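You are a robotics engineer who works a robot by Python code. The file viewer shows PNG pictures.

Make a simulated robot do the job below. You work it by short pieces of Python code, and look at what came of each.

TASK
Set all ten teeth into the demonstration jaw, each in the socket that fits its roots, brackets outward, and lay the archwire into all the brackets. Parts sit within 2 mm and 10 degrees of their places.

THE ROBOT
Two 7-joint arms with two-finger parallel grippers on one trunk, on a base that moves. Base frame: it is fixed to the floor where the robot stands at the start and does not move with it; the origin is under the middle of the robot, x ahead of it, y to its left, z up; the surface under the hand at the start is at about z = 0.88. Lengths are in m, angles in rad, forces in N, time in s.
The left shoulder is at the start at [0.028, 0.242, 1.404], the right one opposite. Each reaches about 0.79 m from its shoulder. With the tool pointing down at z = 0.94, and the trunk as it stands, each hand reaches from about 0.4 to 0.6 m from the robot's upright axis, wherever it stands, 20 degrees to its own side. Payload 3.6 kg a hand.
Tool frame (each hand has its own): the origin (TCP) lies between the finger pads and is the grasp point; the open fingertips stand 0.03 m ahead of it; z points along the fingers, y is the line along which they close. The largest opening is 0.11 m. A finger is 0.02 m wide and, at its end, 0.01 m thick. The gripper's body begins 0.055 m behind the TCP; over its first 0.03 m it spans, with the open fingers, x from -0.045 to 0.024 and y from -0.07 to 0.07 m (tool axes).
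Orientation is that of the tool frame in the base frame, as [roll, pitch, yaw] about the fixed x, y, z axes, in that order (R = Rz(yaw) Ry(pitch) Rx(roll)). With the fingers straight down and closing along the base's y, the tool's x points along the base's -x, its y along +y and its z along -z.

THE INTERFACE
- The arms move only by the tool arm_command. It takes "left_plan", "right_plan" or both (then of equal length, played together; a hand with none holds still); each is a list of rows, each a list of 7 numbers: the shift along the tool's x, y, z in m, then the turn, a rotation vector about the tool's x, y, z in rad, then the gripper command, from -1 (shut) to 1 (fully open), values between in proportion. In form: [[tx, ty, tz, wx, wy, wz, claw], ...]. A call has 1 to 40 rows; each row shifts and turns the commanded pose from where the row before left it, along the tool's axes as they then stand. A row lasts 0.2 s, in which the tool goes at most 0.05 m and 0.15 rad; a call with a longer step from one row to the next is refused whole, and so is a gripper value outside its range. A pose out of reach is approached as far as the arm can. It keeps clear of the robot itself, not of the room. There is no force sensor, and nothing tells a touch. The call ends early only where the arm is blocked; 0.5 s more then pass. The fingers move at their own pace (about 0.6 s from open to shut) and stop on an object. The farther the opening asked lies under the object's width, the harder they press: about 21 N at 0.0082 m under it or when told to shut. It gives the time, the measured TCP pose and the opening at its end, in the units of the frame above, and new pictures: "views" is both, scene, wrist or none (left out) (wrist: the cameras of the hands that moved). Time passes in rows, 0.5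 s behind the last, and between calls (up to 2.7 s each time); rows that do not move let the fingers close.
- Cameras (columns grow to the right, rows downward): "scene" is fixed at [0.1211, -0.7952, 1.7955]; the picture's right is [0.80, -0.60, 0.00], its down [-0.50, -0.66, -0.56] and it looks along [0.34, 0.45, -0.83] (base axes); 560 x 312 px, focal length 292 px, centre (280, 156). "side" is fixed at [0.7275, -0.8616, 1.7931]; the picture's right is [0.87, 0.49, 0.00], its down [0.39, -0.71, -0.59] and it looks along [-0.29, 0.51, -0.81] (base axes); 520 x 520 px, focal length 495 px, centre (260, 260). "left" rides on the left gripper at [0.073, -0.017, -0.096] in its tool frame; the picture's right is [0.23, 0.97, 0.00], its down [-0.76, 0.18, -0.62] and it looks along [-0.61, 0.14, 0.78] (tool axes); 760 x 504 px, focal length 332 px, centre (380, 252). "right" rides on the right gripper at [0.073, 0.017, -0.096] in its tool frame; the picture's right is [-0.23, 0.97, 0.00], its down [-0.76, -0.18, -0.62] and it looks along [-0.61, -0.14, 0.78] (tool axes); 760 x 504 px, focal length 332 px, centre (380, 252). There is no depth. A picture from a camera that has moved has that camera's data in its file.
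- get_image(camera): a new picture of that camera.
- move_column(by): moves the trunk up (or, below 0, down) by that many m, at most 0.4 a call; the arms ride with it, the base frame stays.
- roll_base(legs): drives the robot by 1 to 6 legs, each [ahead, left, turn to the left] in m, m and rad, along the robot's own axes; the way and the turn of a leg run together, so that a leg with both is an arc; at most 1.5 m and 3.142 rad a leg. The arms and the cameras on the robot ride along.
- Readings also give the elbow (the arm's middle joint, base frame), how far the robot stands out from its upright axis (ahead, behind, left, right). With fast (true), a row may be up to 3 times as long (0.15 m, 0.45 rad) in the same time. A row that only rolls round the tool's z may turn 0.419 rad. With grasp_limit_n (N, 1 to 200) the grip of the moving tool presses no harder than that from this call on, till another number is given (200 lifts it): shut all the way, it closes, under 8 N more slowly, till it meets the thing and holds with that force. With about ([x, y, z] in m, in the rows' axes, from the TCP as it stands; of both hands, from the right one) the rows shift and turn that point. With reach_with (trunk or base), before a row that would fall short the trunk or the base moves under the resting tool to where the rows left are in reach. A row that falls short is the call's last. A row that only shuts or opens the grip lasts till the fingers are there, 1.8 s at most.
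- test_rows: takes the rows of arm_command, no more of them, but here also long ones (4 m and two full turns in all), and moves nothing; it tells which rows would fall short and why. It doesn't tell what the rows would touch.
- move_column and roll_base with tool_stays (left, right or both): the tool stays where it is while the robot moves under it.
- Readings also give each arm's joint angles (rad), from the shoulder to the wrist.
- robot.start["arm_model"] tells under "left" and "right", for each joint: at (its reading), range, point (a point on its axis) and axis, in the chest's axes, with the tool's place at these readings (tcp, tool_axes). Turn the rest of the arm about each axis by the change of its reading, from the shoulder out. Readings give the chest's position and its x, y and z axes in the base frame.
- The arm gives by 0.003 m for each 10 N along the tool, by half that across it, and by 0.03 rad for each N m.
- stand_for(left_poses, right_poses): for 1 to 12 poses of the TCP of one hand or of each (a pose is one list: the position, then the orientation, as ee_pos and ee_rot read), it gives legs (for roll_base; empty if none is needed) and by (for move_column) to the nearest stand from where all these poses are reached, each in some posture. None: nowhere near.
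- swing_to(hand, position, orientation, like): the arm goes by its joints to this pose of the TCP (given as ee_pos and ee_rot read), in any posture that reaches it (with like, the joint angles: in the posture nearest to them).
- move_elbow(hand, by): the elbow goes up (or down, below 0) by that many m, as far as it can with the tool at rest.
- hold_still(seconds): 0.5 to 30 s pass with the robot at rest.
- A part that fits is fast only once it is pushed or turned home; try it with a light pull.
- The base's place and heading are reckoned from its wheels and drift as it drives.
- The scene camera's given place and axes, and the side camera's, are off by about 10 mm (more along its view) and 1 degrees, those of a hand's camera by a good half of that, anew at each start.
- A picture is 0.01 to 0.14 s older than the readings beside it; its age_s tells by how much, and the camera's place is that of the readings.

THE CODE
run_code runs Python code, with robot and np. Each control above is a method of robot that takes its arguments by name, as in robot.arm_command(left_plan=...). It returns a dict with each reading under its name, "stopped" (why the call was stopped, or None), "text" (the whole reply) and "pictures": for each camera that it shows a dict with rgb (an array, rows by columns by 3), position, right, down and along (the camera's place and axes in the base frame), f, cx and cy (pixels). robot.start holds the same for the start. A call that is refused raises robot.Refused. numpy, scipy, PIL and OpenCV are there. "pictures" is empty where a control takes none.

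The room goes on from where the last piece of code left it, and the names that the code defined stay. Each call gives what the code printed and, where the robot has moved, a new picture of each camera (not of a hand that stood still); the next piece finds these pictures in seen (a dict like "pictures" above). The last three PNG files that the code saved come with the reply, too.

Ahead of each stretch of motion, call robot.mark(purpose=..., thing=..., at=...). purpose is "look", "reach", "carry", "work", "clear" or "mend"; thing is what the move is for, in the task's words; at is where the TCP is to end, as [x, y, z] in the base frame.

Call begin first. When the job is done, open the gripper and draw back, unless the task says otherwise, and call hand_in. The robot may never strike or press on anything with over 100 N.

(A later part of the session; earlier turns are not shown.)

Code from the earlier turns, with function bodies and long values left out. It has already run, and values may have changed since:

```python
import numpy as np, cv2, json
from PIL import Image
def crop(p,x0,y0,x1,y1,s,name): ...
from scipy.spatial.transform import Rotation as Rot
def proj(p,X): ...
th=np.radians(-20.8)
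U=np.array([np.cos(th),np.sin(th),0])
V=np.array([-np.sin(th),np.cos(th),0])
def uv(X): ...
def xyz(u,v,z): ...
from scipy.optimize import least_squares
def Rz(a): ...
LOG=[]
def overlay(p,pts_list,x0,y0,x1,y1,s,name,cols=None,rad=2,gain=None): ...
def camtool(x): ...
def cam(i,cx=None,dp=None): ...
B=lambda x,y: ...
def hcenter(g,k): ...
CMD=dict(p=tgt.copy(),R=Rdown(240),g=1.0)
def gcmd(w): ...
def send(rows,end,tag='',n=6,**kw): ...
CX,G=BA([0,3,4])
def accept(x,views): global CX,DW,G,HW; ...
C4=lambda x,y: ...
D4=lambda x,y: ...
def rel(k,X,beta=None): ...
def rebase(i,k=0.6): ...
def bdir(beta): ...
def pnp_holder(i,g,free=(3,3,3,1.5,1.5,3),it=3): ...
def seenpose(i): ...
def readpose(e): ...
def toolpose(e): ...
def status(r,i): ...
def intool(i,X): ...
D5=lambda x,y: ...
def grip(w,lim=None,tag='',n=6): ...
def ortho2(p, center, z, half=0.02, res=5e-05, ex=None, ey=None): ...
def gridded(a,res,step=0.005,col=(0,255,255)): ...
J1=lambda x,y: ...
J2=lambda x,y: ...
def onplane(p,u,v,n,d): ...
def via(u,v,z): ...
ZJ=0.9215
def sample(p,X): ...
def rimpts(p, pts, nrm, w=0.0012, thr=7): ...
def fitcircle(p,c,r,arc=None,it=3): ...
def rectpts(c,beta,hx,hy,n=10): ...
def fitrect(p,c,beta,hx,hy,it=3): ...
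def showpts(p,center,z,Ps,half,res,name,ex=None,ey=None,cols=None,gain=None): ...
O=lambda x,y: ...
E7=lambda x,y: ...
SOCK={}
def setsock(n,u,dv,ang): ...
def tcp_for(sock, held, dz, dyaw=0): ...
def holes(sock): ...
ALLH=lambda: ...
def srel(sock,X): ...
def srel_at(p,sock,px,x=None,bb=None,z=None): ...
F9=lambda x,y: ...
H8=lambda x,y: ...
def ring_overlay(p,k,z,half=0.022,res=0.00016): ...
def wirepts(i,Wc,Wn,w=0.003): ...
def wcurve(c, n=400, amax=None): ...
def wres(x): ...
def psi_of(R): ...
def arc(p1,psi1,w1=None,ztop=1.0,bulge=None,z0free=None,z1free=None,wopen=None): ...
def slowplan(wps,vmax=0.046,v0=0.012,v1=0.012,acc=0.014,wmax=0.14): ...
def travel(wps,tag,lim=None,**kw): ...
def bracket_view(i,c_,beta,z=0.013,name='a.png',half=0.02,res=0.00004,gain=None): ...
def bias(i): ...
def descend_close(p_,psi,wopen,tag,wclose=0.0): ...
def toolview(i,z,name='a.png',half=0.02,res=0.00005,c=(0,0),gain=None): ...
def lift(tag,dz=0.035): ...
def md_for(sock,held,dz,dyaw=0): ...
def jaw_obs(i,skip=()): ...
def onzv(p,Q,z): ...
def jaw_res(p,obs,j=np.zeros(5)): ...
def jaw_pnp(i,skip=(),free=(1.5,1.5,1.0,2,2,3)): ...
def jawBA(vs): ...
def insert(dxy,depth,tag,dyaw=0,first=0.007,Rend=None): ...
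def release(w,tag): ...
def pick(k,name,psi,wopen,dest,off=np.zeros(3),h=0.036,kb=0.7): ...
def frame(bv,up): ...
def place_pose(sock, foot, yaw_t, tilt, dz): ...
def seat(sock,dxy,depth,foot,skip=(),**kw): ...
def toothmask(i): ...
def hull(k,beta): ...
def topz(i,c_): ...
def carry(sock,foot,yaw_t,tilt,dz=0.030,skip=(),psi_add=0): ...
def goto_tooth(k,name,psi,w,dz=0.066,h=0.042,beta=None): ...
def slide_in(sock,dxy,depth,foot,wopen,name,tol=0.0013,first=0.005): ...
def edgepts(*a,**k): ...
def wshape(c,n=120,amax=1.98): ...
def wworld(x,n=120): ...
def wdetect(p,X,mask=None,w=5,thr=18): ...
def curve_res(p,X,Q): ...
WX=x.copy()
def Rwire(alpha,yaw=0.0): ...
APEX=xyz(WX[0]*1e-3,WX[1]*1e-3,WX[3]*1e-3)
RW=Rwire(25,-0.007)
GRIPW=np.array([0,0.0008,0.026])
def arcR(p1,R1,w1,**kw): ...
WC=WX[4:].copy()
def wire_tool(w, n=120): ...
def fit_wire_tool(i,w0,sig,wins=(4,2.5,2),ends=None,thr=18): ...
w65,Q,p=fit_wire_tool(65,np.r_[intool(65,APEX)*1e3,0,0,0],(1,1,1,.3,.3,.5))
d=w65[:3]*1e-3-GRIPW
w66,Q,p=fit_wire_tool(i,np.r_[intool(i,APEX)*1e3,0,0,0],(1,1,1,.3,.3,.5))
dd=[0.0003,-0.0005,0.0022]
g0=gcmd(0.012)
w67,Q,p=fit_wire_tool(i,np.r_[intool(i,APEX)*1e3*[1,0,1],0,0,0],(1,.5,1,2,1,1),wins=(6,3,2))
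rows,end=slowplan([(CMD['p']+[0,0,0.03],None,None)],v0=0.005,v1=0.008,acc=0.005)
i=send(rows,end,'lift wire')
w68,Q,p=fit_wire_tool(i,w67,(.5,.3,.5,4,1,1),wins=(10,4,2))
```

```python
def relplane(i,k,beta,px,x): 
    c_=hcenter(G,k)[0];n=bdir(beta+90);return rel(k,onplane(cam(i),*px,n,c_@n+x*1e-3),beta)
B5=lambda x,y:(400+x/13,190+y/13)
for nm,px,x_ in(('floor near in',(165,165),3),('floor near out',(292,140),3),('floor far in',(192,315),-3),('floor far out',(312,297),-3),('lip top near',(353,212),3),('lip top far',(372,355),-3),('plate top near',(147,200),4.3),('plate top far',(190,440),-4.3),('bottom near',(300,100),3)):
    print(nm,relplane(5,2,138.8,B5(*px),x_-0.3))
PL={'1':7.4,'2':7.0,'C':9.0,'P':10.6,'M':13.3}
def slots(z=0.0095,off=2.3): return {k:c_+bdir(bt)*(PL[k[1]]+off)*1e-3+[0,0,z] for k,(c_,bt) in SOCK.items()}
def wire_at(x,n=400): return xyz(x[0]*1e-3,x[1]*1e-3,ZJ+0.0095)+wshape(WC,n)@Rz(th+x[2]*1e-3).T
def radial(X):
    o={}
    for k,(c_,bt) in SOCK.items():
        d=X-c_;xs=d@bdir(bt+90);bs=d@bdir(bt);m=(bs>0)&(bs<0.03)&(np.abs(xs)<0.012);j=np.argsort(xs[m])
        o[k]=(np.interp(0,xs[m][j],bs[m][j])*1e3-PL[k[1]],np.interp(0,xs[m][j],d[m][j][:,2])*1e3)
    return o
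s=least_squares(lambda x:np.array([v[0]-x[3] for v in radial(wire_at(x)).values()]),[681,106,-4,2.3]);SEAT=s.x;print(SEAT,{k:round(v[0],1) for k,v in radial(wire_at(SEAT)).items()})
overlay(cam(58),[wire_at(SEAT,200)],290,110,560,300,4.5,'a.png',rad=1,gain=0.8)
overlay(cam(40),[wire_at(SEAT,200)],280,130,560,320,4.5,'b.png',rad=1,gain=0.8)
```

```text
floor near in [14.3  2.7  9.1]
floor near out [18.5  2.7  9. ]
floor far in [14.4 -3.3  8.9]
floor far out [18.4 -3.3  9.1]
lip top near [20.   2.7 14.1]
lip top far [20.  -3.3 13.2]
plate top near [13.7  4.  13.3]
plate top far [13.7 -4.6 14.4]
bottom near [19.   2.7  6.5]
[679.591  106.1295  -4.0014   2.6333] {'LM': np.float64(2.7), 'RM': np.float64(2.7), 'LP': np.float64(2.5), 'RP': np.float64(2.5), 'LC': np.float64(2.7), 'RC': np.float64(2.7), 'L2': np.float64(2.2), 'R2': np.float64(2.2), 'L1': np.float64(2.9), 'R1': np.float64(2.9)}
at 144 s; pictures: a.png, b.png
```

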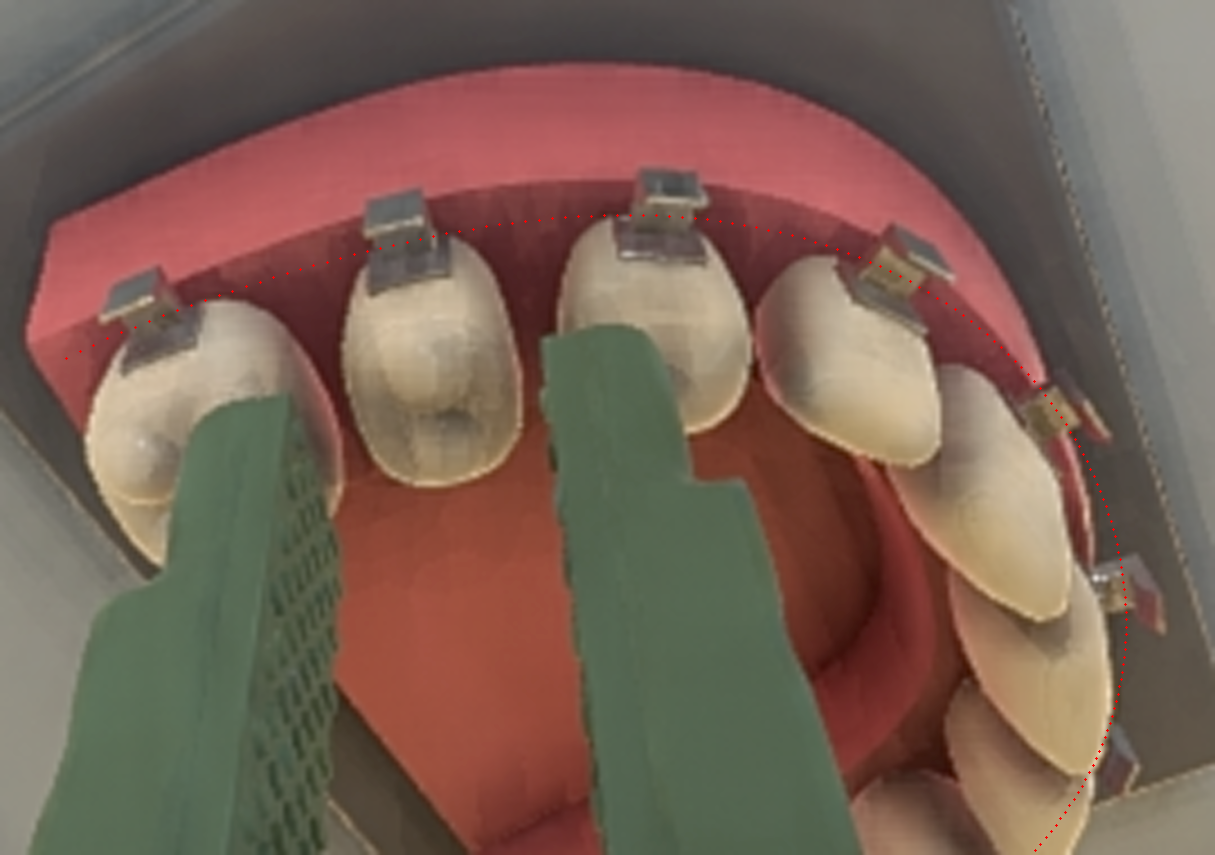

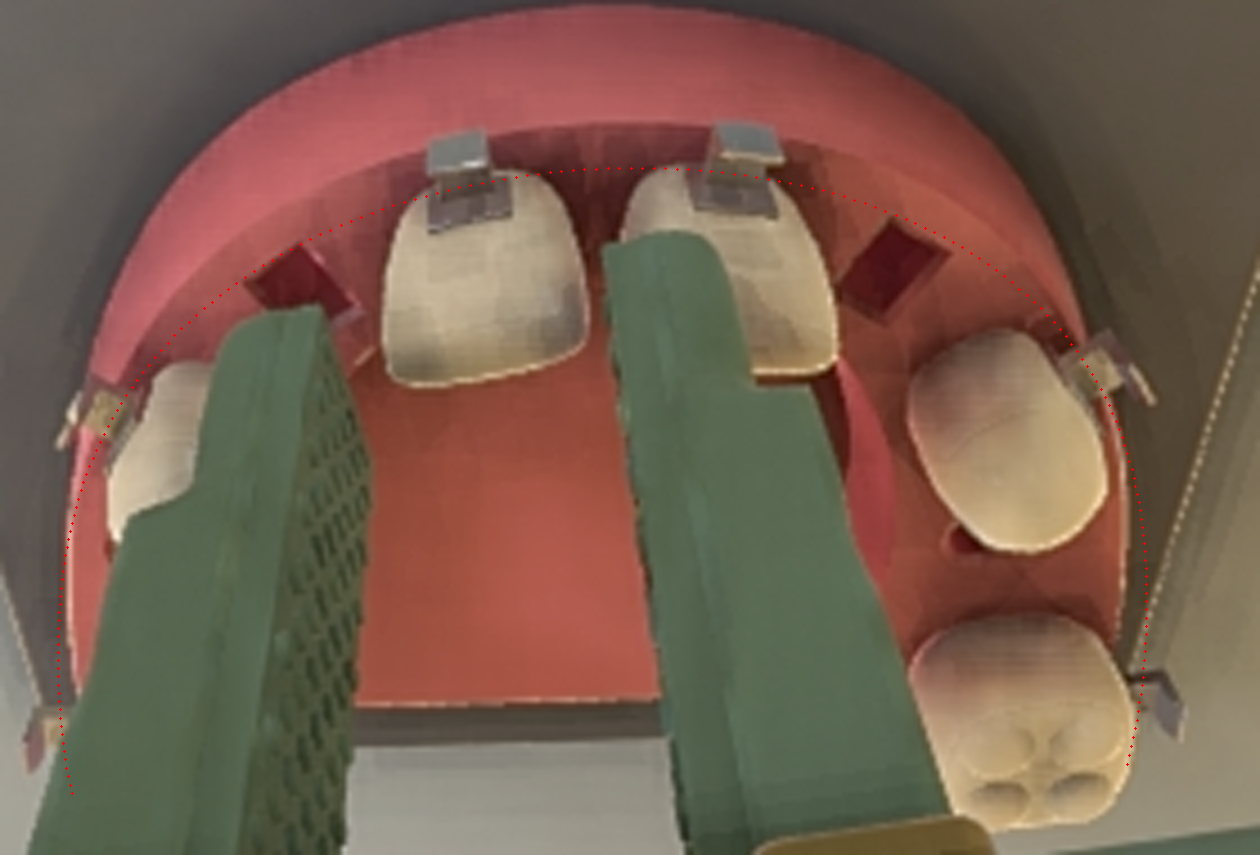

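```python
def wire_target(w,pitch,ha,du=1.8,dv=0.0,dyaw=0.0):
    _,Rwt=wire_tool(w);Rww=Rz(th+SEAT[2]*1e-3+np.radians(dyaw))@Rot.from_euler('y',np.radians(pitch)).as_matrix()
    R=Rww@Rwt.T;A_=xyz((SEAT[0]+du)*1e-3,(SEAT[1]+dv)*1e-3,ZJ+ha*1e-3);return A_-R@(w[:3]*1e-3),R
pF,RF=wire_target(w68,14.3,31.0);print(uv(pF),np.degrees(np.arcsin(RF[:,2]@U)))
Xw=pF+wire_tool(w68,400)[0]@RF.T;print({k:np.round(v,1).tolist() for k,v in radial(Xw).items()})
robot.mark(purpose='carry',thing='archwire',at=pF.tolist())
wps=arcR(pF+[0,0,0.016],RF,None,ztop=1.018,z0free=0.975,z1free=1.006)
rows,end=slowplan(wps,vmax=0.04,v0=0.008,v1=0.005,acc=0.008);print(len(rows),robot.test_rows(right_plan=rows)['text'])
low=[uv((p_+wire_tool(w68,60)[0]@R_.T)) for p_,R_,_ in wps];print([(round(l[30,1],3),round(l[:,2].min(),3)) for l in low])
```

```text
[0.6774 0.1065 0.9781] 9.984972046718452
{'LM': [2.8, 10.6], 'RM': [2.8, 10.6], 'LP': [2.5, 17.6], 'RP': [2.5, 17.6], 'LC': [2.2, 24.0], 'RC': [2.2, 24.0], 'L2': [1.0, 28.4], 'R2': [1.0, 28.4], 'L1': [1.2, 30.7], 'R1': [1.2, 30.7]}
19 every row is in reach
[(np.float64(-0.421), np.float64(0.951)), (np.float64(-0.419), np.float64(0.964)), (np.float64(-0.413), np.float64(0.975)), (np.float64(-0.403), np.float64(0.984)), (np.float64(-0.39), np.float64(0.99)), (np.float64(-0.372), np.float64(0.993)), (np.float64(-0.351), np.float64(0.994)), (np.float64(-0.268), np.float64(0.993)), (np.float64(-0.245), np.float64(0.993)), (np.float64(-0.222), np.float64(0.992)), (np.float64(-0.198), np.float64(0.991)), (np.float64(-0.175), np.float64(0.99)), (np.float64(-0.152), np.float64(0.988)), (np.float64(-0.128), np.float64(0.987)), (np.float64(0.038), np.float64(0.975)), (np.float64(0.06), np.float64(0.973)), (np.float64(0.077), np.float64(0.97)), (np.float64(0.091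), np.float64(0.968)), (np.float64(0.1), np.float64(0.965)), (np.float64(0.106), np.float64(0.961)), (np.float64(0.108), np.float64(0.958)), (np.float64(0.108), np.float64(0.946))]
at 144 s; pictures: scene, side
```

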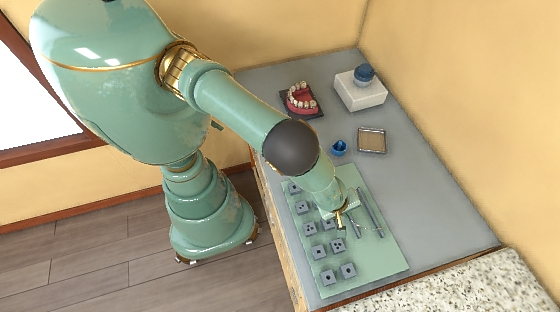

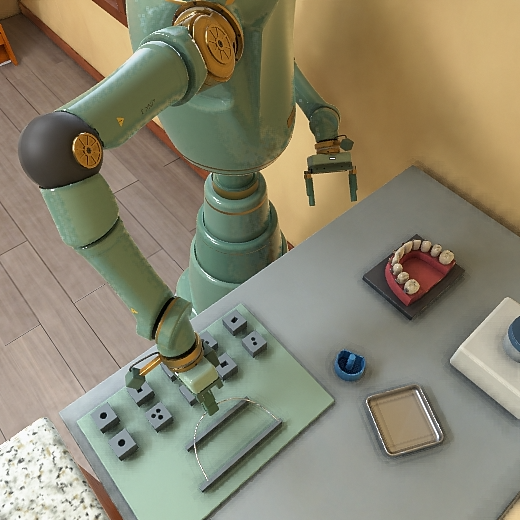

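```python
i=send(rows,end,'wire over jaw',n=10)
w69,Q,p=fit_wire_tool(i,w68,(.5,.3,.5,2,1,1),wins=(5,3,2),thr=14)
def bracket_pts(k):
    c_,bt=SOCK[k];b_=bdir(bt);x_=bdir(bt+90);r=PL[k[1]]*1e-3;Z=np.array([0,0,1.])
    return np.array([c_+b_*(r+db*1e-3)+x_*dx*1e-3+Z*z*1e-3 for db,z in((1.05,9),(5.1,9),(6.5,13.5)) for dx in(-3,3)])
ALLB=lambda:np.concatenate([bracket_pts(k) for k in SOCK])
overlay(cam(i),[ALLB(),Q],130,0,450,340,3.5,'a.png',rad=1,gain=0.8,cols=[(0,255,255),(255,255,0)])
```

```text
#69 t=148.4 stopped: None uv [0.6785 0.1067 0.9961] err mm [ 1.1 -0.2  2. ] rot mrad [2.9 0.1 0.2] w 0.0016 q [ 0.64  0.49 -0.79  1.8   1.45 -2.31  0.66] Lelb v 0.299 chest z 1.3442
wire in tool [ 0.44  0.   25.69  1.03 -0.01  0.1 ] +- [0.47 0.21 0.52 0.42 0.23 0.26] 69 pts, median px 0.52
at 148 s; pictures: scene, right, side, a.png
```

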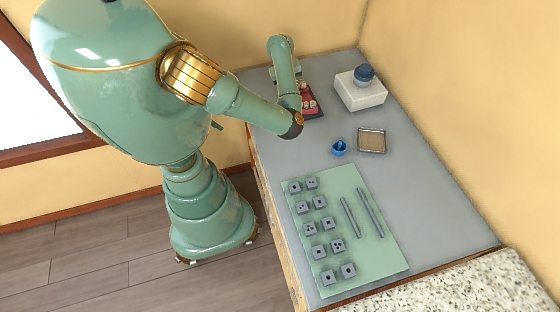

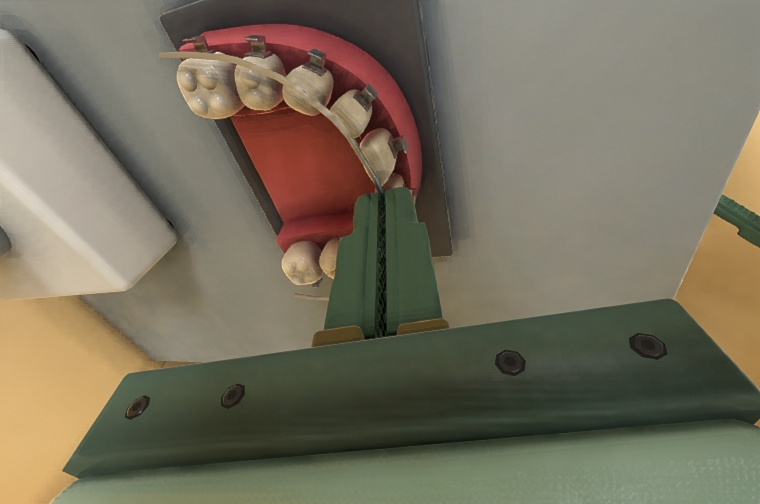

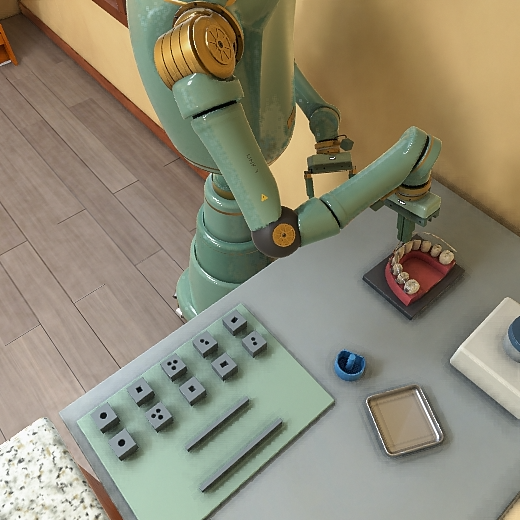

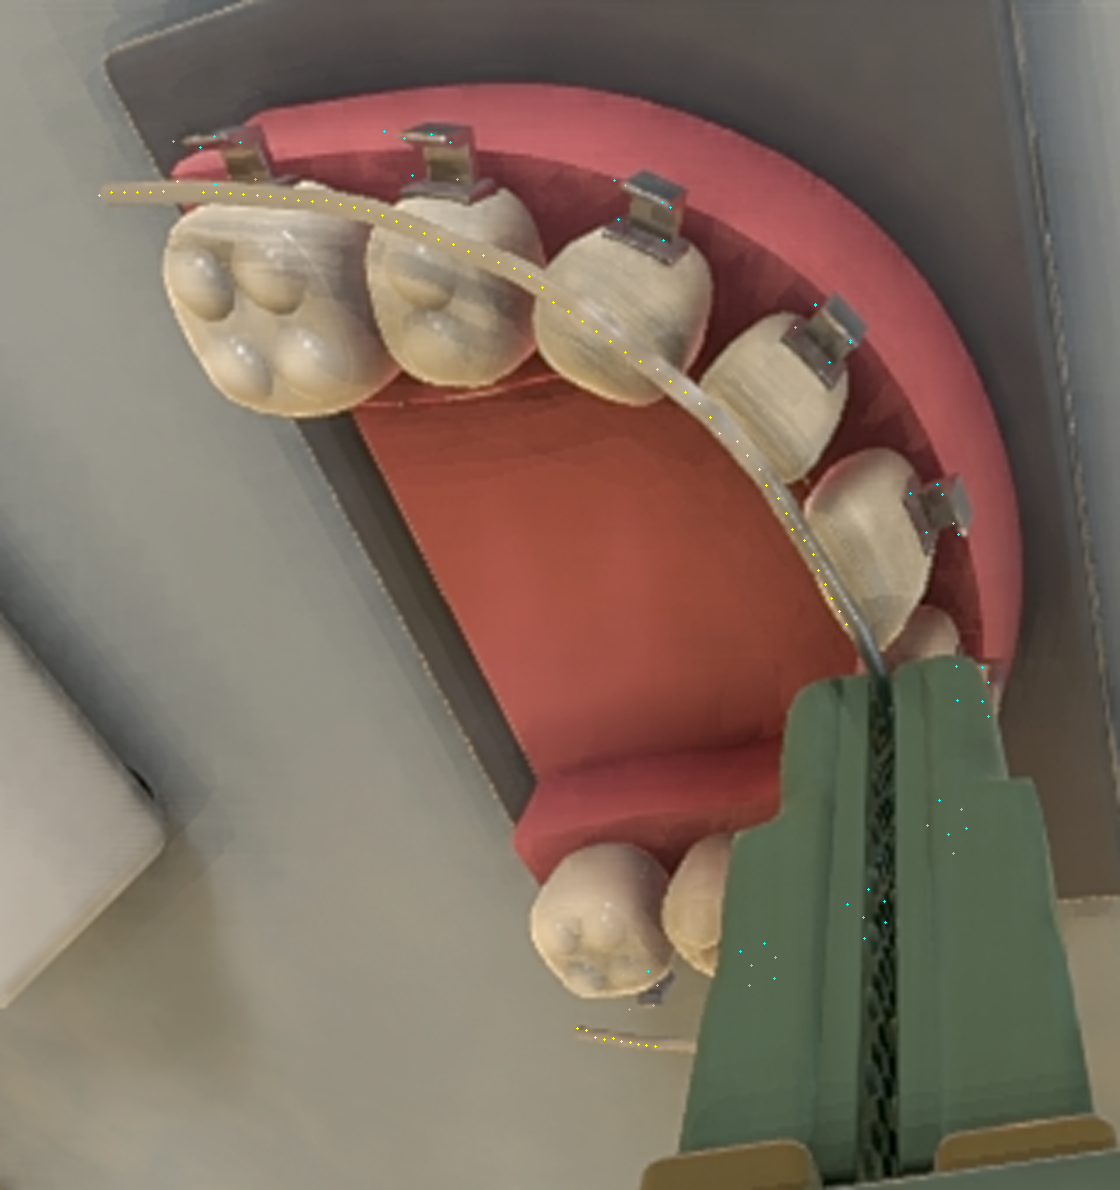

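```python
import inspect
Image.fromarray(LOG[69]['p']['rgb']).save('full.png')
p=cam(69)
overlay(p,[ALLB()],130,20,400,320,3.5,'ov.png',gain=0.8)
crop(p,130,20,400,320,3.5,'cr.png')
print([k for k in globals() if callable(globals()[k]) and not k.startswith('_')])
```

```text
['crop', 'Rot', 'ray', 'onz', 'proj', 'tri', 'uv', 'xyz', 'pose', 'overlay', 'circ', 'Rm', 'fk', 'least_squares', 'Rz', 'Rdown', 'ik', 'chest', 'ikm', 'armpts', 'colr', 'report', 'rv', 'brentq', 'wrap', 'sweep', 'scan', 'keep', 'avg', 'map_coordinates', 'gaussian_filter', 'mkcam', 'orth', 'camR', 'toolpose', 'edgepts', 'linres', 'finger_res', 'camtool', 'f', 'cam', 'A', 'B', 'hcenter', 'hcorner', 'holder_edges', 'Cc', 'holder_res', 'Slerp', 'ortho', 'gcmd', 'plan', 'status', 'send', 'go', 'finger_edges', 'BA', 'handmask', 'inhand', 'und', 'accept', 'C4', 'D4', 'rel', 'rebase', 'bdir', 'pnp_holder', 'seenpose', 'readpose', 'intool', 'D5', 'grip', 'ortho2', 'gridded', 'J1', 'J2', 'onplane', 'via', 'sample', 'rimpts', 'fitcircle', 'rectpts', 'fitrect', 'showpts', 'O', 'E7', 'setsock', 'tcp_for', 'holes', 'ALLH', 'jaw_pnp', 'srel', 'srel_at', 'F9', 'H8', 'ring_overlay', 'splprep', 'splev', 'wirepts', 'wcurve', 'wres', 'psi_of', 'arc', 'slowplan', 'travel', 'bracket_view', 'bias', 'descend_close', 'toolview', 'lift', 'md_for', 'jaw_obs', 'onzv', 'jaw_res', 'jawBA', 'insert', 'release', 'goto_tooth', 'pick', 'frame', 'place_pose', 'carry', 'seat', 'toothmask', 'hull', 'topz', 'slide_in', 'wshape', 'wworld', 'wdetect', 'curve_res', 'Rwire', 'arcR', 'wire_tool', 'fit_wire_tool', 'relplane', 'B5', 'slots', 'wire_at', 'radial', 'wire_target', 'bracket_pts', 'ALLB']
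at 148 s; pictures: full.png, ov.png, cr.png
```

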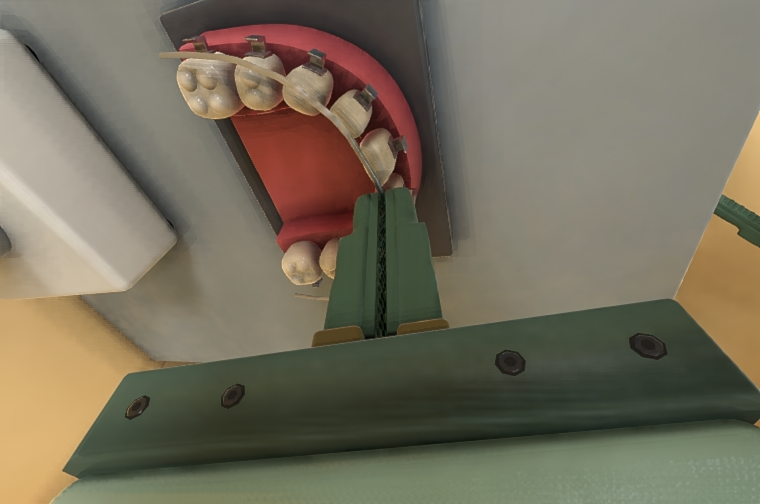

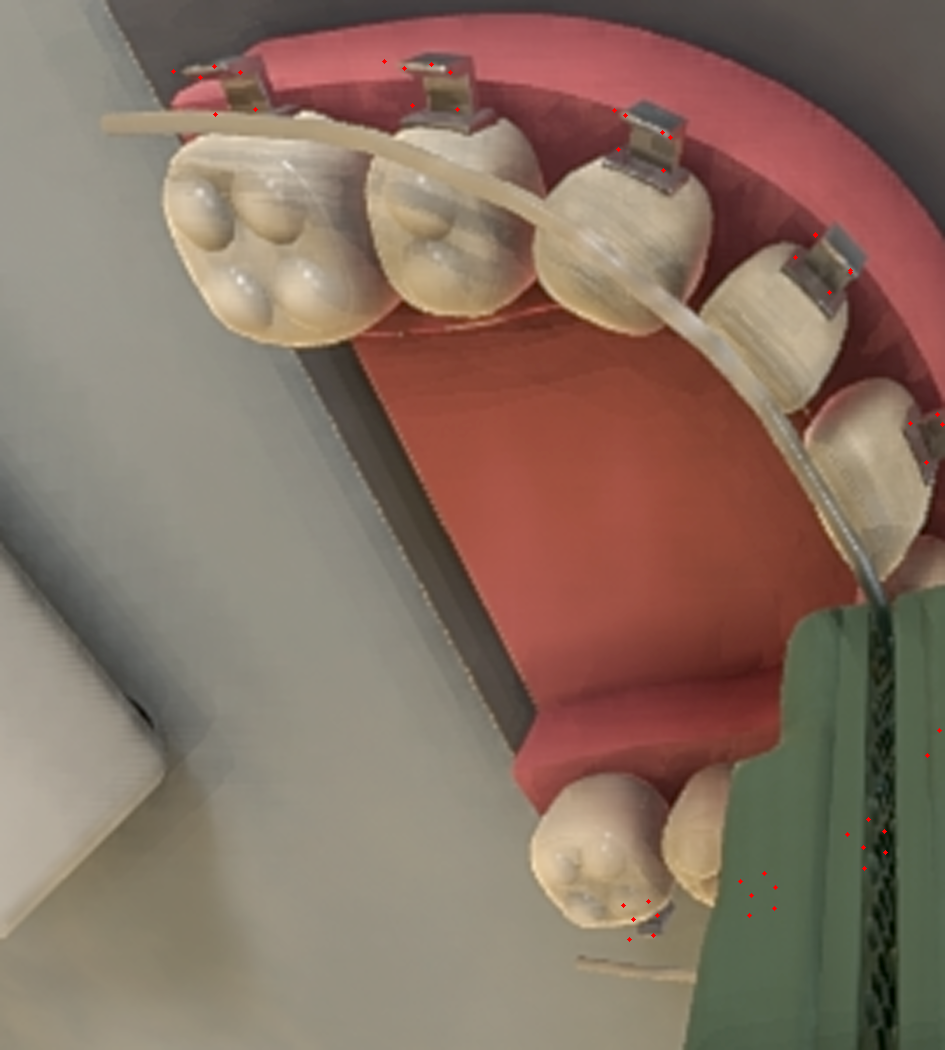

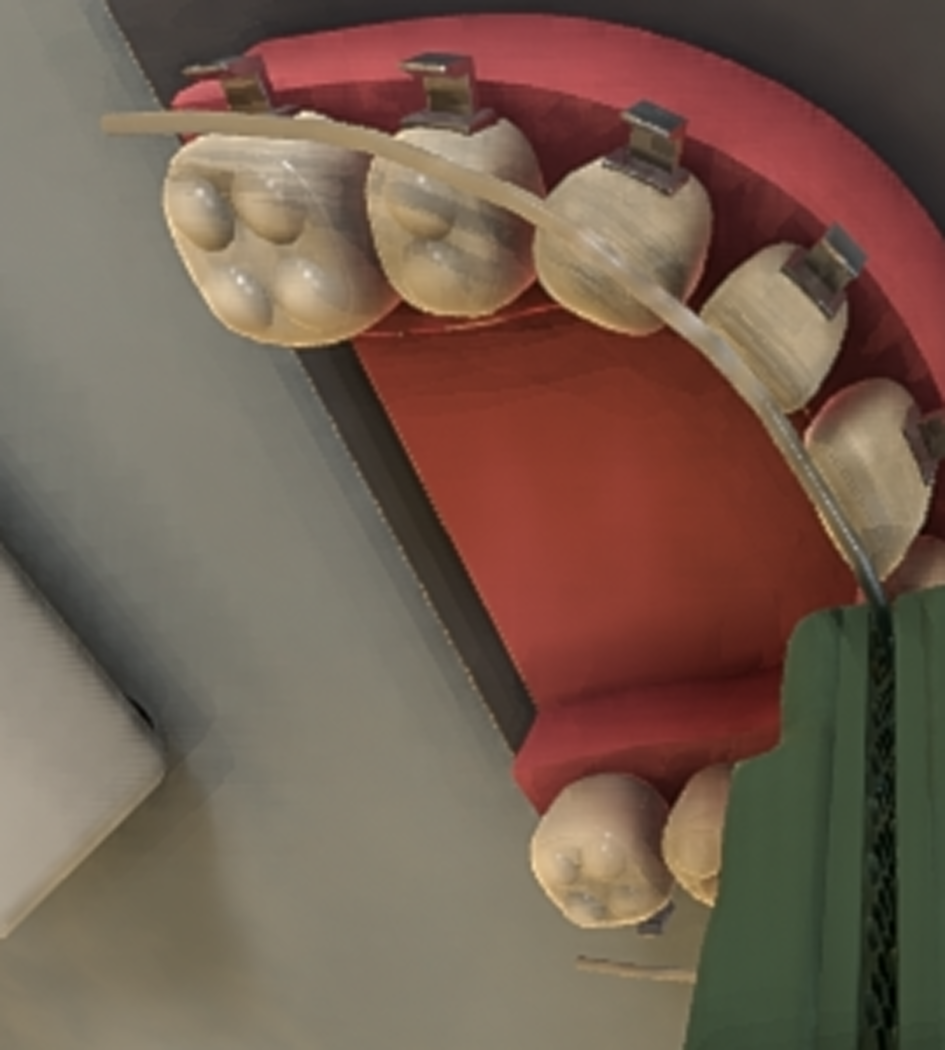

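```python
print(WC,SEAT,PL)
for k in SOCK: print(k,(np.array(uv(SOCK[k][0]))*1e3).round(1),SOCK[k][1])
for i,e in enumerate(LOG): print(i,e['tag'],np.round(uv(e['pos']),4),'dp' in e and np.round(e['dp'],1))
```

```text
[ 29.8135 -68.2908  96.1119 -35.1075] [679.591  106.1295  -4.0014   2.6333] {'1': 7.4, '2': 7.0, 'C': 9.0, 'P': 10.6, 'M': 13.3}
LM [763.8 163.9 921.5] 76.17
RM [763.3  47.7 921.5] 241.77
LP [737.6 161.6 921.5] 84.97
RP [737.2  50.2 921.5] 232.97
LC [715.7 153.6 921.5] 103.97
RC [715.3  58.4 921.5] 213.97
L2 [698.5 140.1 921.5] 125.77000000000001
R2 [698.2  72.1 921.5] 192.17
L1 [691.1 118.5 921.5] 149.12
R1 [691.   93.6 921.5] 168.82
0 start [ 0.5121 -0.2508  1.1322] [-2.9  0.3 -0.1 -0.7 -0.1 -1.4]
1 after roll [ 0.7567 -0.1153  1.1332] False
2 after column [ 0.7564 -0.1152  1.0738] False
3 above T2 [ 0.5841 -0.4251  1.0491] [ 0.6  0.6  1.   1.9 -1.2  0.6]
4 pre T2 [ 0.5741 -0.4203  0.9749] [-0.5 -0.1 -0.  -0.8  1.  -0. ]
5 at T2 [ 0.573  -0.4205  0.9487] [ 0.  -0.3 -0.2 -1.8  1.7 -0.6]
6 closed T2 [ 0.572  -0.4218  0.9481] [ 0.2 -0.4 -0.2 -0.3  0.5 -0.8]
7 lift T2 [ 0.5734 -0.4208  0.9997] [-0.1 -0.5  0.2 -0.  -0.  -1.6]
8 above LM [0.7638 0.177  0.9871] [ 0.1  1.1 -0.3 -1.1 -0.   0. ]
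9 tips over LM [0.7624 0.1663 0.9789] [ 0.5  1.5 -0.2 -0.1  0.3  0. ]
10 press LM [0.7621 0.163  0.9737] [0.8 1.8 0.2 0.2 1.  0. ]
11 pre T4 [ 0.5735 -0.5727  0.9785] [ 0.1  0.8 -0.3 -1.7 -1.2  3.4]
12 closed T4 [ 0.5749 -0.5713  0.9487] [ 0.4 -0.   0.4 -3.9 -0.4 -2.5]
13 lift T4 [ 0.5747 -0.5719  0.9828] [ 0.9  0.3 -0.1 -5.1 -3.  -1.3]
14 over LC [0.7173 0.152  0.9876] [ 1.4  0.4  0.7 -0.2  1.   0. ]
15 LC in [0.7162 0.153  0.959 ] [ 0.5 -0.  -0.1 -0.9  0.3 -0.3]
16 open first canine [0.716  0.152  0.9561] [ 0.5 -0.  -0.1 -0.9  0.3 -0.3]
17 pre T9 [ 0.6359 -0.5732  0.9773] [ 0.9 -0.2 -0.5 -1.5  0.8 -2. ]
18 closed T9 [ 0.6348 -0.5722  0.9465] [-0.3 -0.3 -0.6 -1.9 -0.4  3.3]
19 lift T9 [ 0.634  -0.5715  0.9848] [-0.3  0.5 -0.  -3.4 -0.6  3.5]
20 over RC [0.7127 0.0582 0.9867] [-0.2  0.3  1.  -5.3  3.8 -9.8]
21 RC in [0.7121 0.0576 0.9571] [ 0.1 -1.   0.7 -2.5 -0.3  0.9]
22 open second canine [0.7152 0.0561 0.9561] [ -0.5   0.3   0.4  -1.1  -0.  -12.6]
23 pre T8 [ 0.6351 -0.4981  0.9779] [-0.9  0.3 -0.3  0.6 -2.3 -0.4]
24 closed T8 [ 0.6365 -0.4968  0.9487] [-0.1 -0.7  0.3  2.  -0.4 -1. ]
25 lift T8 [ 0.6372 -0.4976  0.9835] [ 0.2 -0.2  0.3 -0.7 -0.3 -1. ]
26 over RM [0.7638 0.0465 0.9882] [ 0.5  0.3 -0.4 -0.3 -0.7 -1. ]
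27 RM in [0.7623 0.0473 0.9585] [ -0.3  -0.1   0.   -2.3   1.3 -11.3]
28 open second molar [0.7621 0.0467 0.9567] False
29 pre T6 [ 0.6375 -0.3479  0.978 ] [ 0.5 -0.1 -0.3  0.2  0.3 -2.2]
30 closed T6 [ 0.6376 -0.3482  0.9497] [-0.6 -0.4  0.5  1.1  1.3  1.2]
31 lift T6 [ 0.6361 -0.3465  0.9835] [-0.7 -1.1 -0.4  0.6  0.9  1.3]
32 over L1 [0.6923 0.117  0.99  ] [-0.3  0.5  1.1 -0.3 -0.1 -0.5]
33 L1 in [0.6906 0.1189 0.9605] [ 0.5  1.3  0.6  0.2 -0.7  2.6]
34 open first central incisor [0.691  0.1194 0.9583] [ 0.6  0.8  0.4 -0.  -0.2 -0.1]
35 pre T0 [ 0.5754 -0.2726  0.9763] [ 0.6  0.2 -1.   0.5 -1.1 -4. ]
36 closed T0 [ 0.5744 -0.2731  0.956 ] [-0.2 -0.1 -0.2 -0.4 -0.4 -2.2]
37 lift T0 [ 0.5746 -0.2733  0.9916] [-0.2  0.8 -1.2 -0.1 -0.2 -0.8]
38 over R1 [0.6923 0.0924 0.9942] [-0.3  0.1  0.3 -0.1 -0.5 -0.8]
39 R1 part [0.6911 0.0931 0.9785] [-0.2 -0.1  0.9  0.1 -0.  -0.5]
40 open second central incisor [0.6914 0.0932 0.9781] [-0.1 -0.1  0.7  0.6 -1.8  1.7]
41 pre T7 [ 0.638  -0.4215  0.9794] [ 0.2  0.8  0.1 -1.5  1.1 -1.6]
42 closed T7 [ 0.6361 -0.4233  0.9569] [ 0.3 -0.1  0.4  0.3  0.9 -2.3]
43 lift T7 [ 0.6371 -0.4238  0.9921] [ 0.6 -0.4  0.5 -1.5  0.8 -3. ]
44 over R2 [0.6977 0.0701 0.9945] [-0.1 -0.5  0.3 -0.1 -0.8 -2.3]
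45 R2 part [0.6982 0.0715 0.979 ] [-0.2 -0.7  0.2 -0.3  0.1  0.3]
46 open first lateral incisor [0.6994 0.0724 0.9787] [-0.2 -0.7  0.2 -0.3  0.1  0.3]
47 pre T3 [ 0.574  -0.4958  0.9792] [ 1.2  0.7  1.   0.1 -0.2  0.5]
48 closed T3 [ 0.5737 -0.4977  0.956 ] [-0.2  1.   0.5 -0.3 -1.2  0.6]
49 lift T3 [ 0.5737 -0.4981  0.992 ] [ 0.2  0.9  1.2 -2.4 -0.3  0.7]
50 over L2 [0.7001 0.1396 0.9939] [ 1.   0.5  1.1 -0.1 -0.6 -0.8]
51 L2 part [0.6965 0.1394 0.979 ] [ 0.4  0.9  0.6 -0.2 -0.3  0.4]
52 open second lateral incisor [0.6965 0.1393 0.9792] [ 0.4  0.9  0.6 -0.2 -0.3  0.4]
53 pre T1 [ 0.573  -0.3488  0.9796] [-0.7  0.7  1.5  2.2 -0.4 -1.7]
54 closed T1 [ 0.5771 -0.3489  0.9534] [-0.1  0.6  1.2  1.6  2.4 -3. ]
55 lift T1 [ 0.5767 -0.3468  0.9881] [ 0.5  0.4  1.1  0.6  1.3 -3.4]
56 over RP [0.7375 0.0501 0.9916] [ 0.6 -0.3 -0.6 -0.1 -0.   0. ]
57 RP part [0.7372 0.0507 0.9806] [ 0.6 -0.3 -0.3 -0.1 -0.   0. ]
58 open first premolar [0.7366 0.0512 0.9799] [ 0.6 -0.3 -0.3 -0.1 -0.   0. ]
59 pre T5 [ 0.638  -0.2727  0.9795] [ 0.5 -0.5  1.   0.9  0.5  0.8]
60 closed T5 [ 0.6374 -0.2745  0.9553] [ 0.7 -0.6  0.6 -0.3  0.9 -2.4]
61 lift T5 [ 0.6368 -0.2747  0.9895] [-0.1 -0.6  0.4  0.4  0.  -0.9]
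62 over LP [0.7394 0.1598 0.9943] [ 0.5  0.1 -0.5 -0.1 -0.   0.3]
63 LP part [0.7392 0.16   0.9802] [ 1.  -0.  -0.5 -0.1 -0.1  0. ]
64 open second premolar [0.7394 0.1598 0.9801] [ 1.  -0.  -0.5 -0.1 -0.1  0. ]
65 pre wire [ 0.6753 -0.423   0.9525] [ 1.  -0.7  0.7 -2.8 -2.1  0.2]
66 at wire [ 0.6855 -0.4207  0.93  ] [ 0.8  0.1  1.3 -6.5  0.2 -3.8]
67 closed wire [ 0.6859 -0.4243  0.9288] [ 0.7 -0.1  1.2 -5.7  0.9 -5.3]
68 lift wire [ 0.6853 -0.4215  0.9591] False
69 wire over jaw [0.6783 0.1057 0.9962] False
at 148 s; pictures: none, as the robot has not moved
```

```python
p=cam(69)
def zoomgrid(p,keys,half=20,s=12,name='z.png',pts=True,gain=0.8,ncol=3):
    tiles=[];org={}
    for k in keys:
        q=proj(p,bracket_pts(k)).mean(0);x0,y0=int(q[0]-half+3),int(q[1]-half)
        x0=max(x0,0);y0=max(y0,0)
        a=overlay(p,[bracket_pts(k)] if pts else [],x0,y0,x0+2*half,y0+2*half,s,None,gain=gain)
        for t in range(0,2*half+1):
            if (x0+t)%5==0: cv2.line(a,(t*s,0),(t*s,8),(255,255,0),1);cv2.putText(a,str(x0+t),(t*s-12,20),0,.35,(255,255,0))
            if (y0+t)%5==0: cv2.line(a,(0,t*s),(8,t*s),(255,255,0),1);cv2.putText(a,str(y0+t),(10,t*s+4),0,.35,(255,255,0))
        cv2.putText(a,k,(a.shape[1]-40,a.shape[0]-8),0,.6,(0,255,0),2)
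        tiles.append(a);org[k]=(x0,y0)
    while len(tiles)%ncol: tiles.append(np.zeros_like(tiles[0]))
    Image.fromarray(np.vstack([np.hstack(tiles[j:j+ncol]) for j in range(0,len(tiles),ncol)])).save(name);return org
print(zoomgrid(p,['RM','RP','RC','R2','R1','LM']))
```

```text
{'RM': (174, 24), 'RP': (233, 22), 'RC': (296, 38), 'R2': (349, 74), 'R1': (381, 125), 'LM': (296, 262)}
at 148 s; pictures: z.png
```

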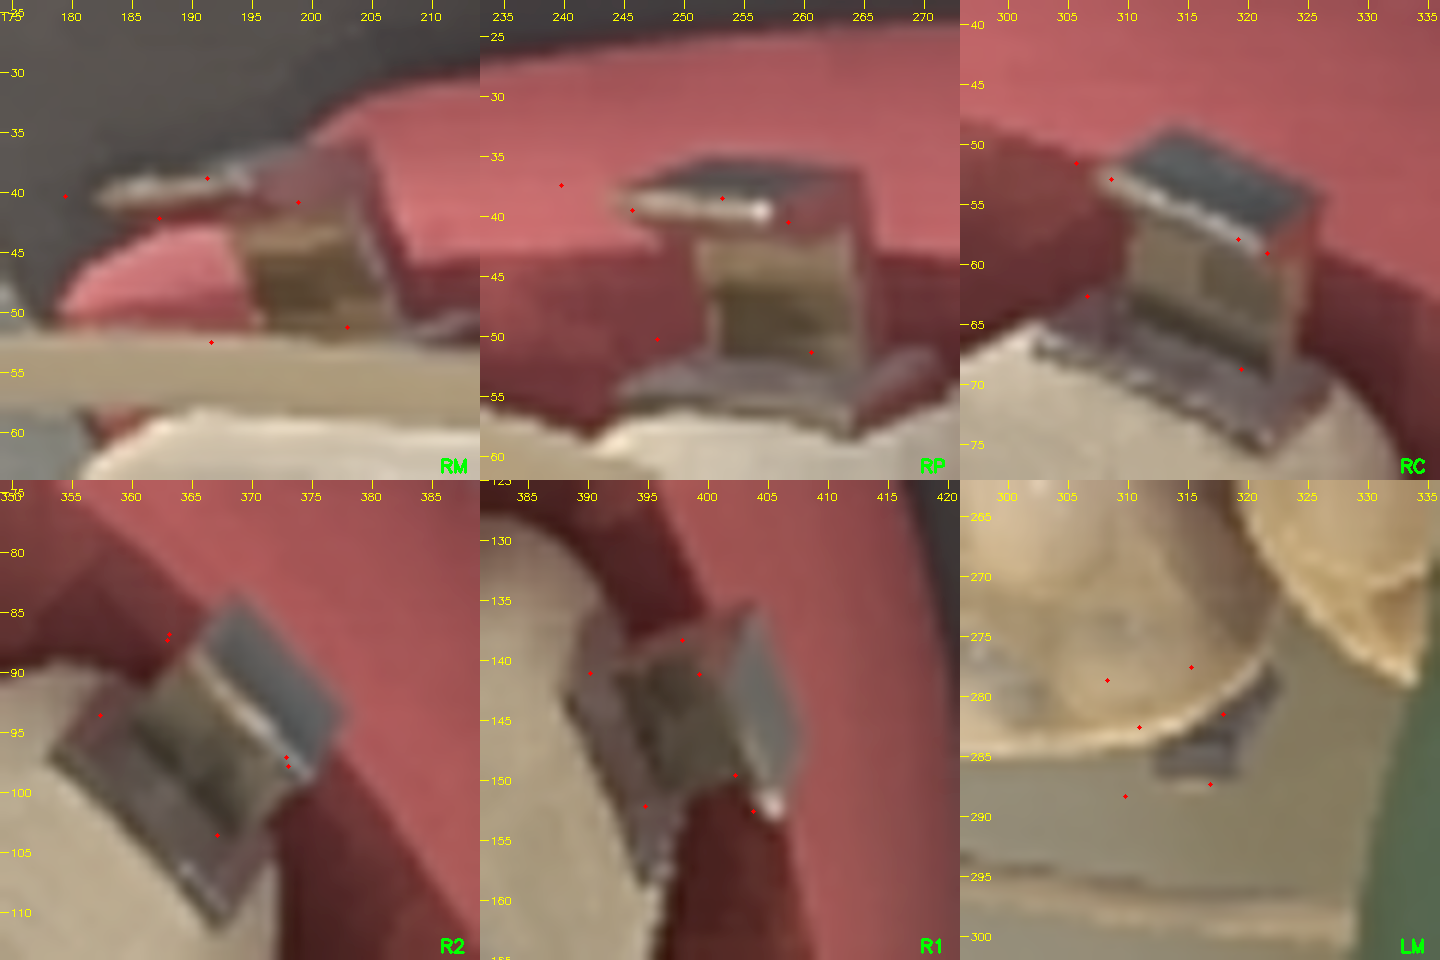

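```python
def bpt(k,db,dx,z):
    c_,bt=SOCK[k];return c_+bdir(bt)*(PL[k[1]]+db)*1e-3+bdir(bt+90)*dx*1e-3+np.array([0,0,z*1e-3])
PK69=dict(lip={'RM':[(182.1,40.5),(194.8,39.2)],'RP':[(244.0,38.7),(257.2,39.5)],'RC':[(307.5,52.7),(321.2,58.6)],'R2':[(364.8,88.3),(374.8,98.8)],'R1':[(401.4,140.7),(405.3,152.5)],'LM':[(312.1,287.3),(319.2,287.1)]},
 plate={'RP':[(244.5,55.5),(263.7,57.2)],'RC':[(302,66.7),(321.7,75.3)],'R2':[(353,97.1),(367.3,111.2)],'R1':[(387.9,142.5),(395,158.7)]},
 floor={'RP':[(252.8,52),(264.8,52.7)],'RC':[(309.7,63.4),(322.2,68.8)],'R2':[(359.4,93.2),(369.2,103.6)],'R1':[(392.2,140.7),(396.4,152.1)]})
G0=np.array([6.2,3.0,13.5, -0.3,4.3,14.0, 0.5,3.0,9.0])
def bres(p,PK,G,verbose=False):
    r=[]
    for j,ty in enumerate(('lip','plate','floor')):
        for k,qs in PK.get(ty,{}).items():
            db,hw,z=G[3*j:3*j+3];m=proj(p,np.array([bpt(k,db,-hw,z),bpt(k,db,hw,z)]));qs=np.array(qs)
            if np.abs(m-qs).sum()>np.abs(m[::-1]-qs).sum(): m=m[::-1]
            d=m-qs;r.append(d.ravel())
            if verbose: print(ty,k,d.round(1).tolist())
    return np.concatenate(r)
def bfit(i,PK,sig=(2,2,2,4,4,4),gs=(.5,.3,.4,1,1,2,.7,.3,.4),verbose=True):
    f=lambda x:np.r_[bres(cam(i,None,x[:6]),PK,x[6:])/0.8,x[:6]/np.array(sig),(x[6:]-G0)/np.array(gs)]
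    s=least_squares(f,np.r_[np.zeros(6),G0],loss='soft_l1');sd=np.sqrt(np.diag(np.linalg.inv(s.jac.T@s.jac)))
    bres(cam(i,None,s.x[:6]),PK,s.x[6:],verbose);print('dp',s.x[:6].round(2),'+-',sd[:6].round(2),'G',s.x[6:].round(2));return s.x[:6],s.x[6:]
d69,G69=bfit(69,PK69);LOG[69]['dp']=d69
print('bias uvz',np.round([bias(69)@U,bias(69)@V,bias(69)[2]],4)*1e3, Rot.from_matrix(seenpose(69)[1]@CMD['R'].T).as_rotvec()*1e3)
def wire_world(i,w):
    pos,R=seenpose(i);return pos+wire_tool(w,400)[0]@R.T
for w in (w68,w69):
    X=wire_world(69,w);print({k:np.round(v,1).tolist() for k,v in radial(X).items()})
X=pF+wire_tool(w68,400)[0]@RF.T;print('plan',{k:np.round(v,1).tolist() for k,v in radial(X).items()})
overlay(cam(69),[wire_world(69,w68)[::6],wire_world(69,w69)[::6]],130,20,400,320,3.5,'ov.png',gain=0.8)
```

```text
lip RM [[1.1, 0.8], [0.2, 0.7]]
lip RP [[-0.9, -0.3], [-0.6, 0.0]]
lip RC [[0.9, -0.4], [0.7, 0.1]]
lip R2 [[0.3, -0.6], [0.4, -0.6]]
lip R1 [[-0.3, 0.4], [0.3, 0.0]]
lip LM [[-0.5, 0.3], [-0.5, -0.5]]
plate RP [[-0.3, 0.2], [-0.5, 0.1]]
plate RC [[0.5, 0.0], [-0.1, 0.4]]
plate R2 [[0.6, -1.0], [0.8, -0.3]]
plate R1 [[-0.4, -0.0], [-0.7, 0.2]]
floor RP [[-1.1, -0.7], [-0.4, -0.3]]
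floor RC [[0.0, 0.1], [0.2, 0.7]]
floor R2 [[0.2, 0.7], [0.0, 0.2]]
floor R1 [[-0.3, -0.0], [-0.0, -0.4]]
dp [ 0.75 -0.6   0.93 -0.71 -2.09 -1.3 ] +- [0.62 0.29 0.89 3.25 4.07 2.12] G [ 6.19  3.02 13.8  -0.38  4.42 13.37  0.56  2.99  8.68]
bias uvz [ 1.3 -0.2  1.7] [ 0.4623 -2.064  -1.2146]
{'LM': [2.4, 28.9], 'RM': [2.9, 28.7], 'LP': [1.8, 35.9], 'RP': [2.3, 35.7], 'LC': [1.2, 42.0], 'RC': [1.6, 41.9], 'L2': [-0.3, 46.3], 'R2': [-0.0, 46.2], 'L1': [-0.2, 48.5], 'R1': [-0.1, 48.4]}
{'LM': [2.2, 27.2], 'RM': [3.1, 26.1], 'LP': [1.6, 35.0], 'RP': [2.5, 34.1], 'LC': [0.9, 41.9], 'RC': [1.6, 41.2], 'L2': [-0.8, 46.5], 'R2': [-0.3, 46.0], 'L1': [-0.7, 48.8], 'R1': [-0.5, 48.6]}
plan {'LM': [2.8, 10.6], 'RM': [2.8, 10.6], 'LP': [2.5, 17.6], 'RP': [2.5, 17.6], 'LC': [2.2, 24.0], 'RC': [2.2, 24.0], 'L2': [1.0, 28.4], 'R2': [1.0, 28.4], 'L1': [1.2, 30.7], 'R1': [1.2, 30.7]}
at 148 s; pictures: ov.png
```

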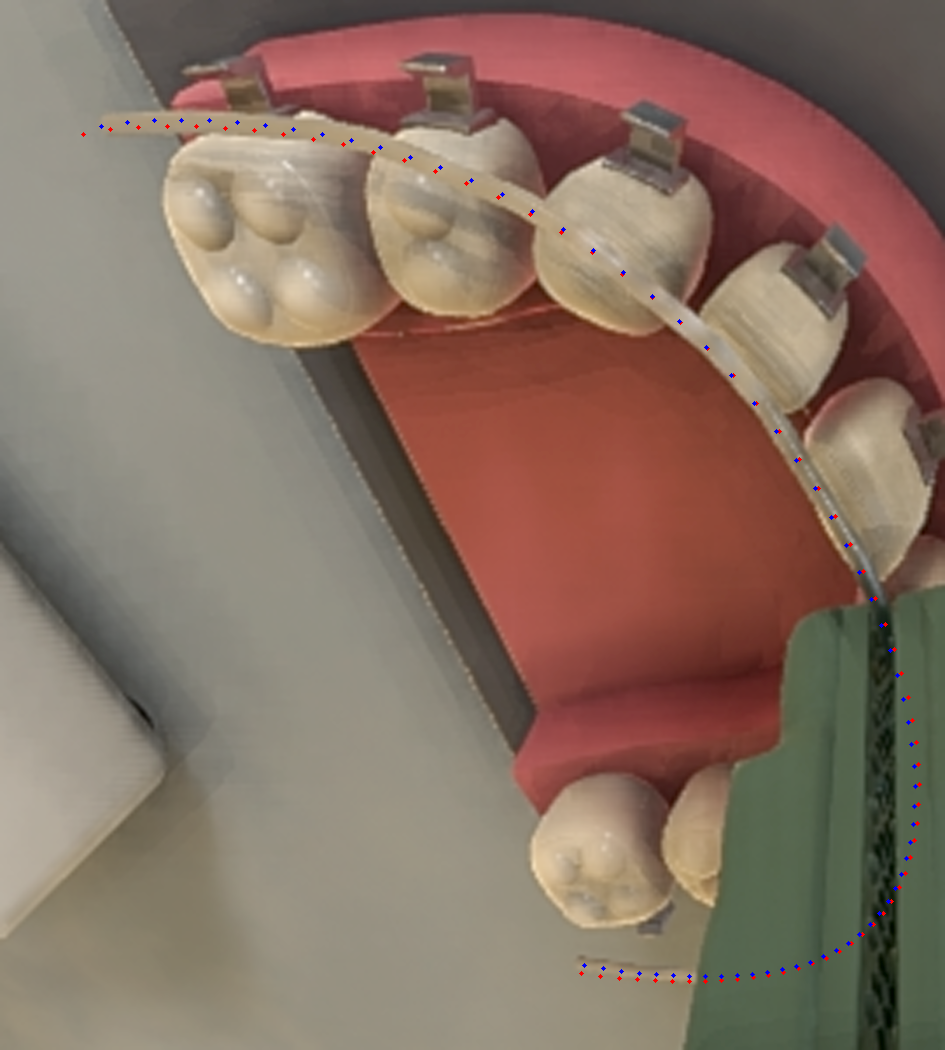

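```python
p0=CMD['p'].copy();sh=-1.6e-3*U+0.45e-3*V
tgt=p0+sh+[0,0,-0.0172]
robot.mark(purpose='carry',thing='archwire',at=tgt.tolist())
rows,end=slowplan([(p0+sh+[0,0,-0.004],None,None),(tgt,None,None)],v0=0.003,v1=0.0015,acc=0.001,vmax=0.004)
print(len(rows))
i=send(rows,end,'wire ends in')
crop(LOG[i]['p'],110,0,430,330,3,'cr.png')
```

```text
6
#70 t=149.8 stopped: None uv [0.675  0.1059 0.9785] err mm [-1.2 -0.7  1.6] rot mrad [ 2.1 -0.5  0.1] w 0.0016 q [ 0.61  0.48 -0.8   1.78  1.38 -2.24  0.61] Lelb v 0.299 chest z 1.3442
at 150 s; pictures: scene, right, side, cr.png
```

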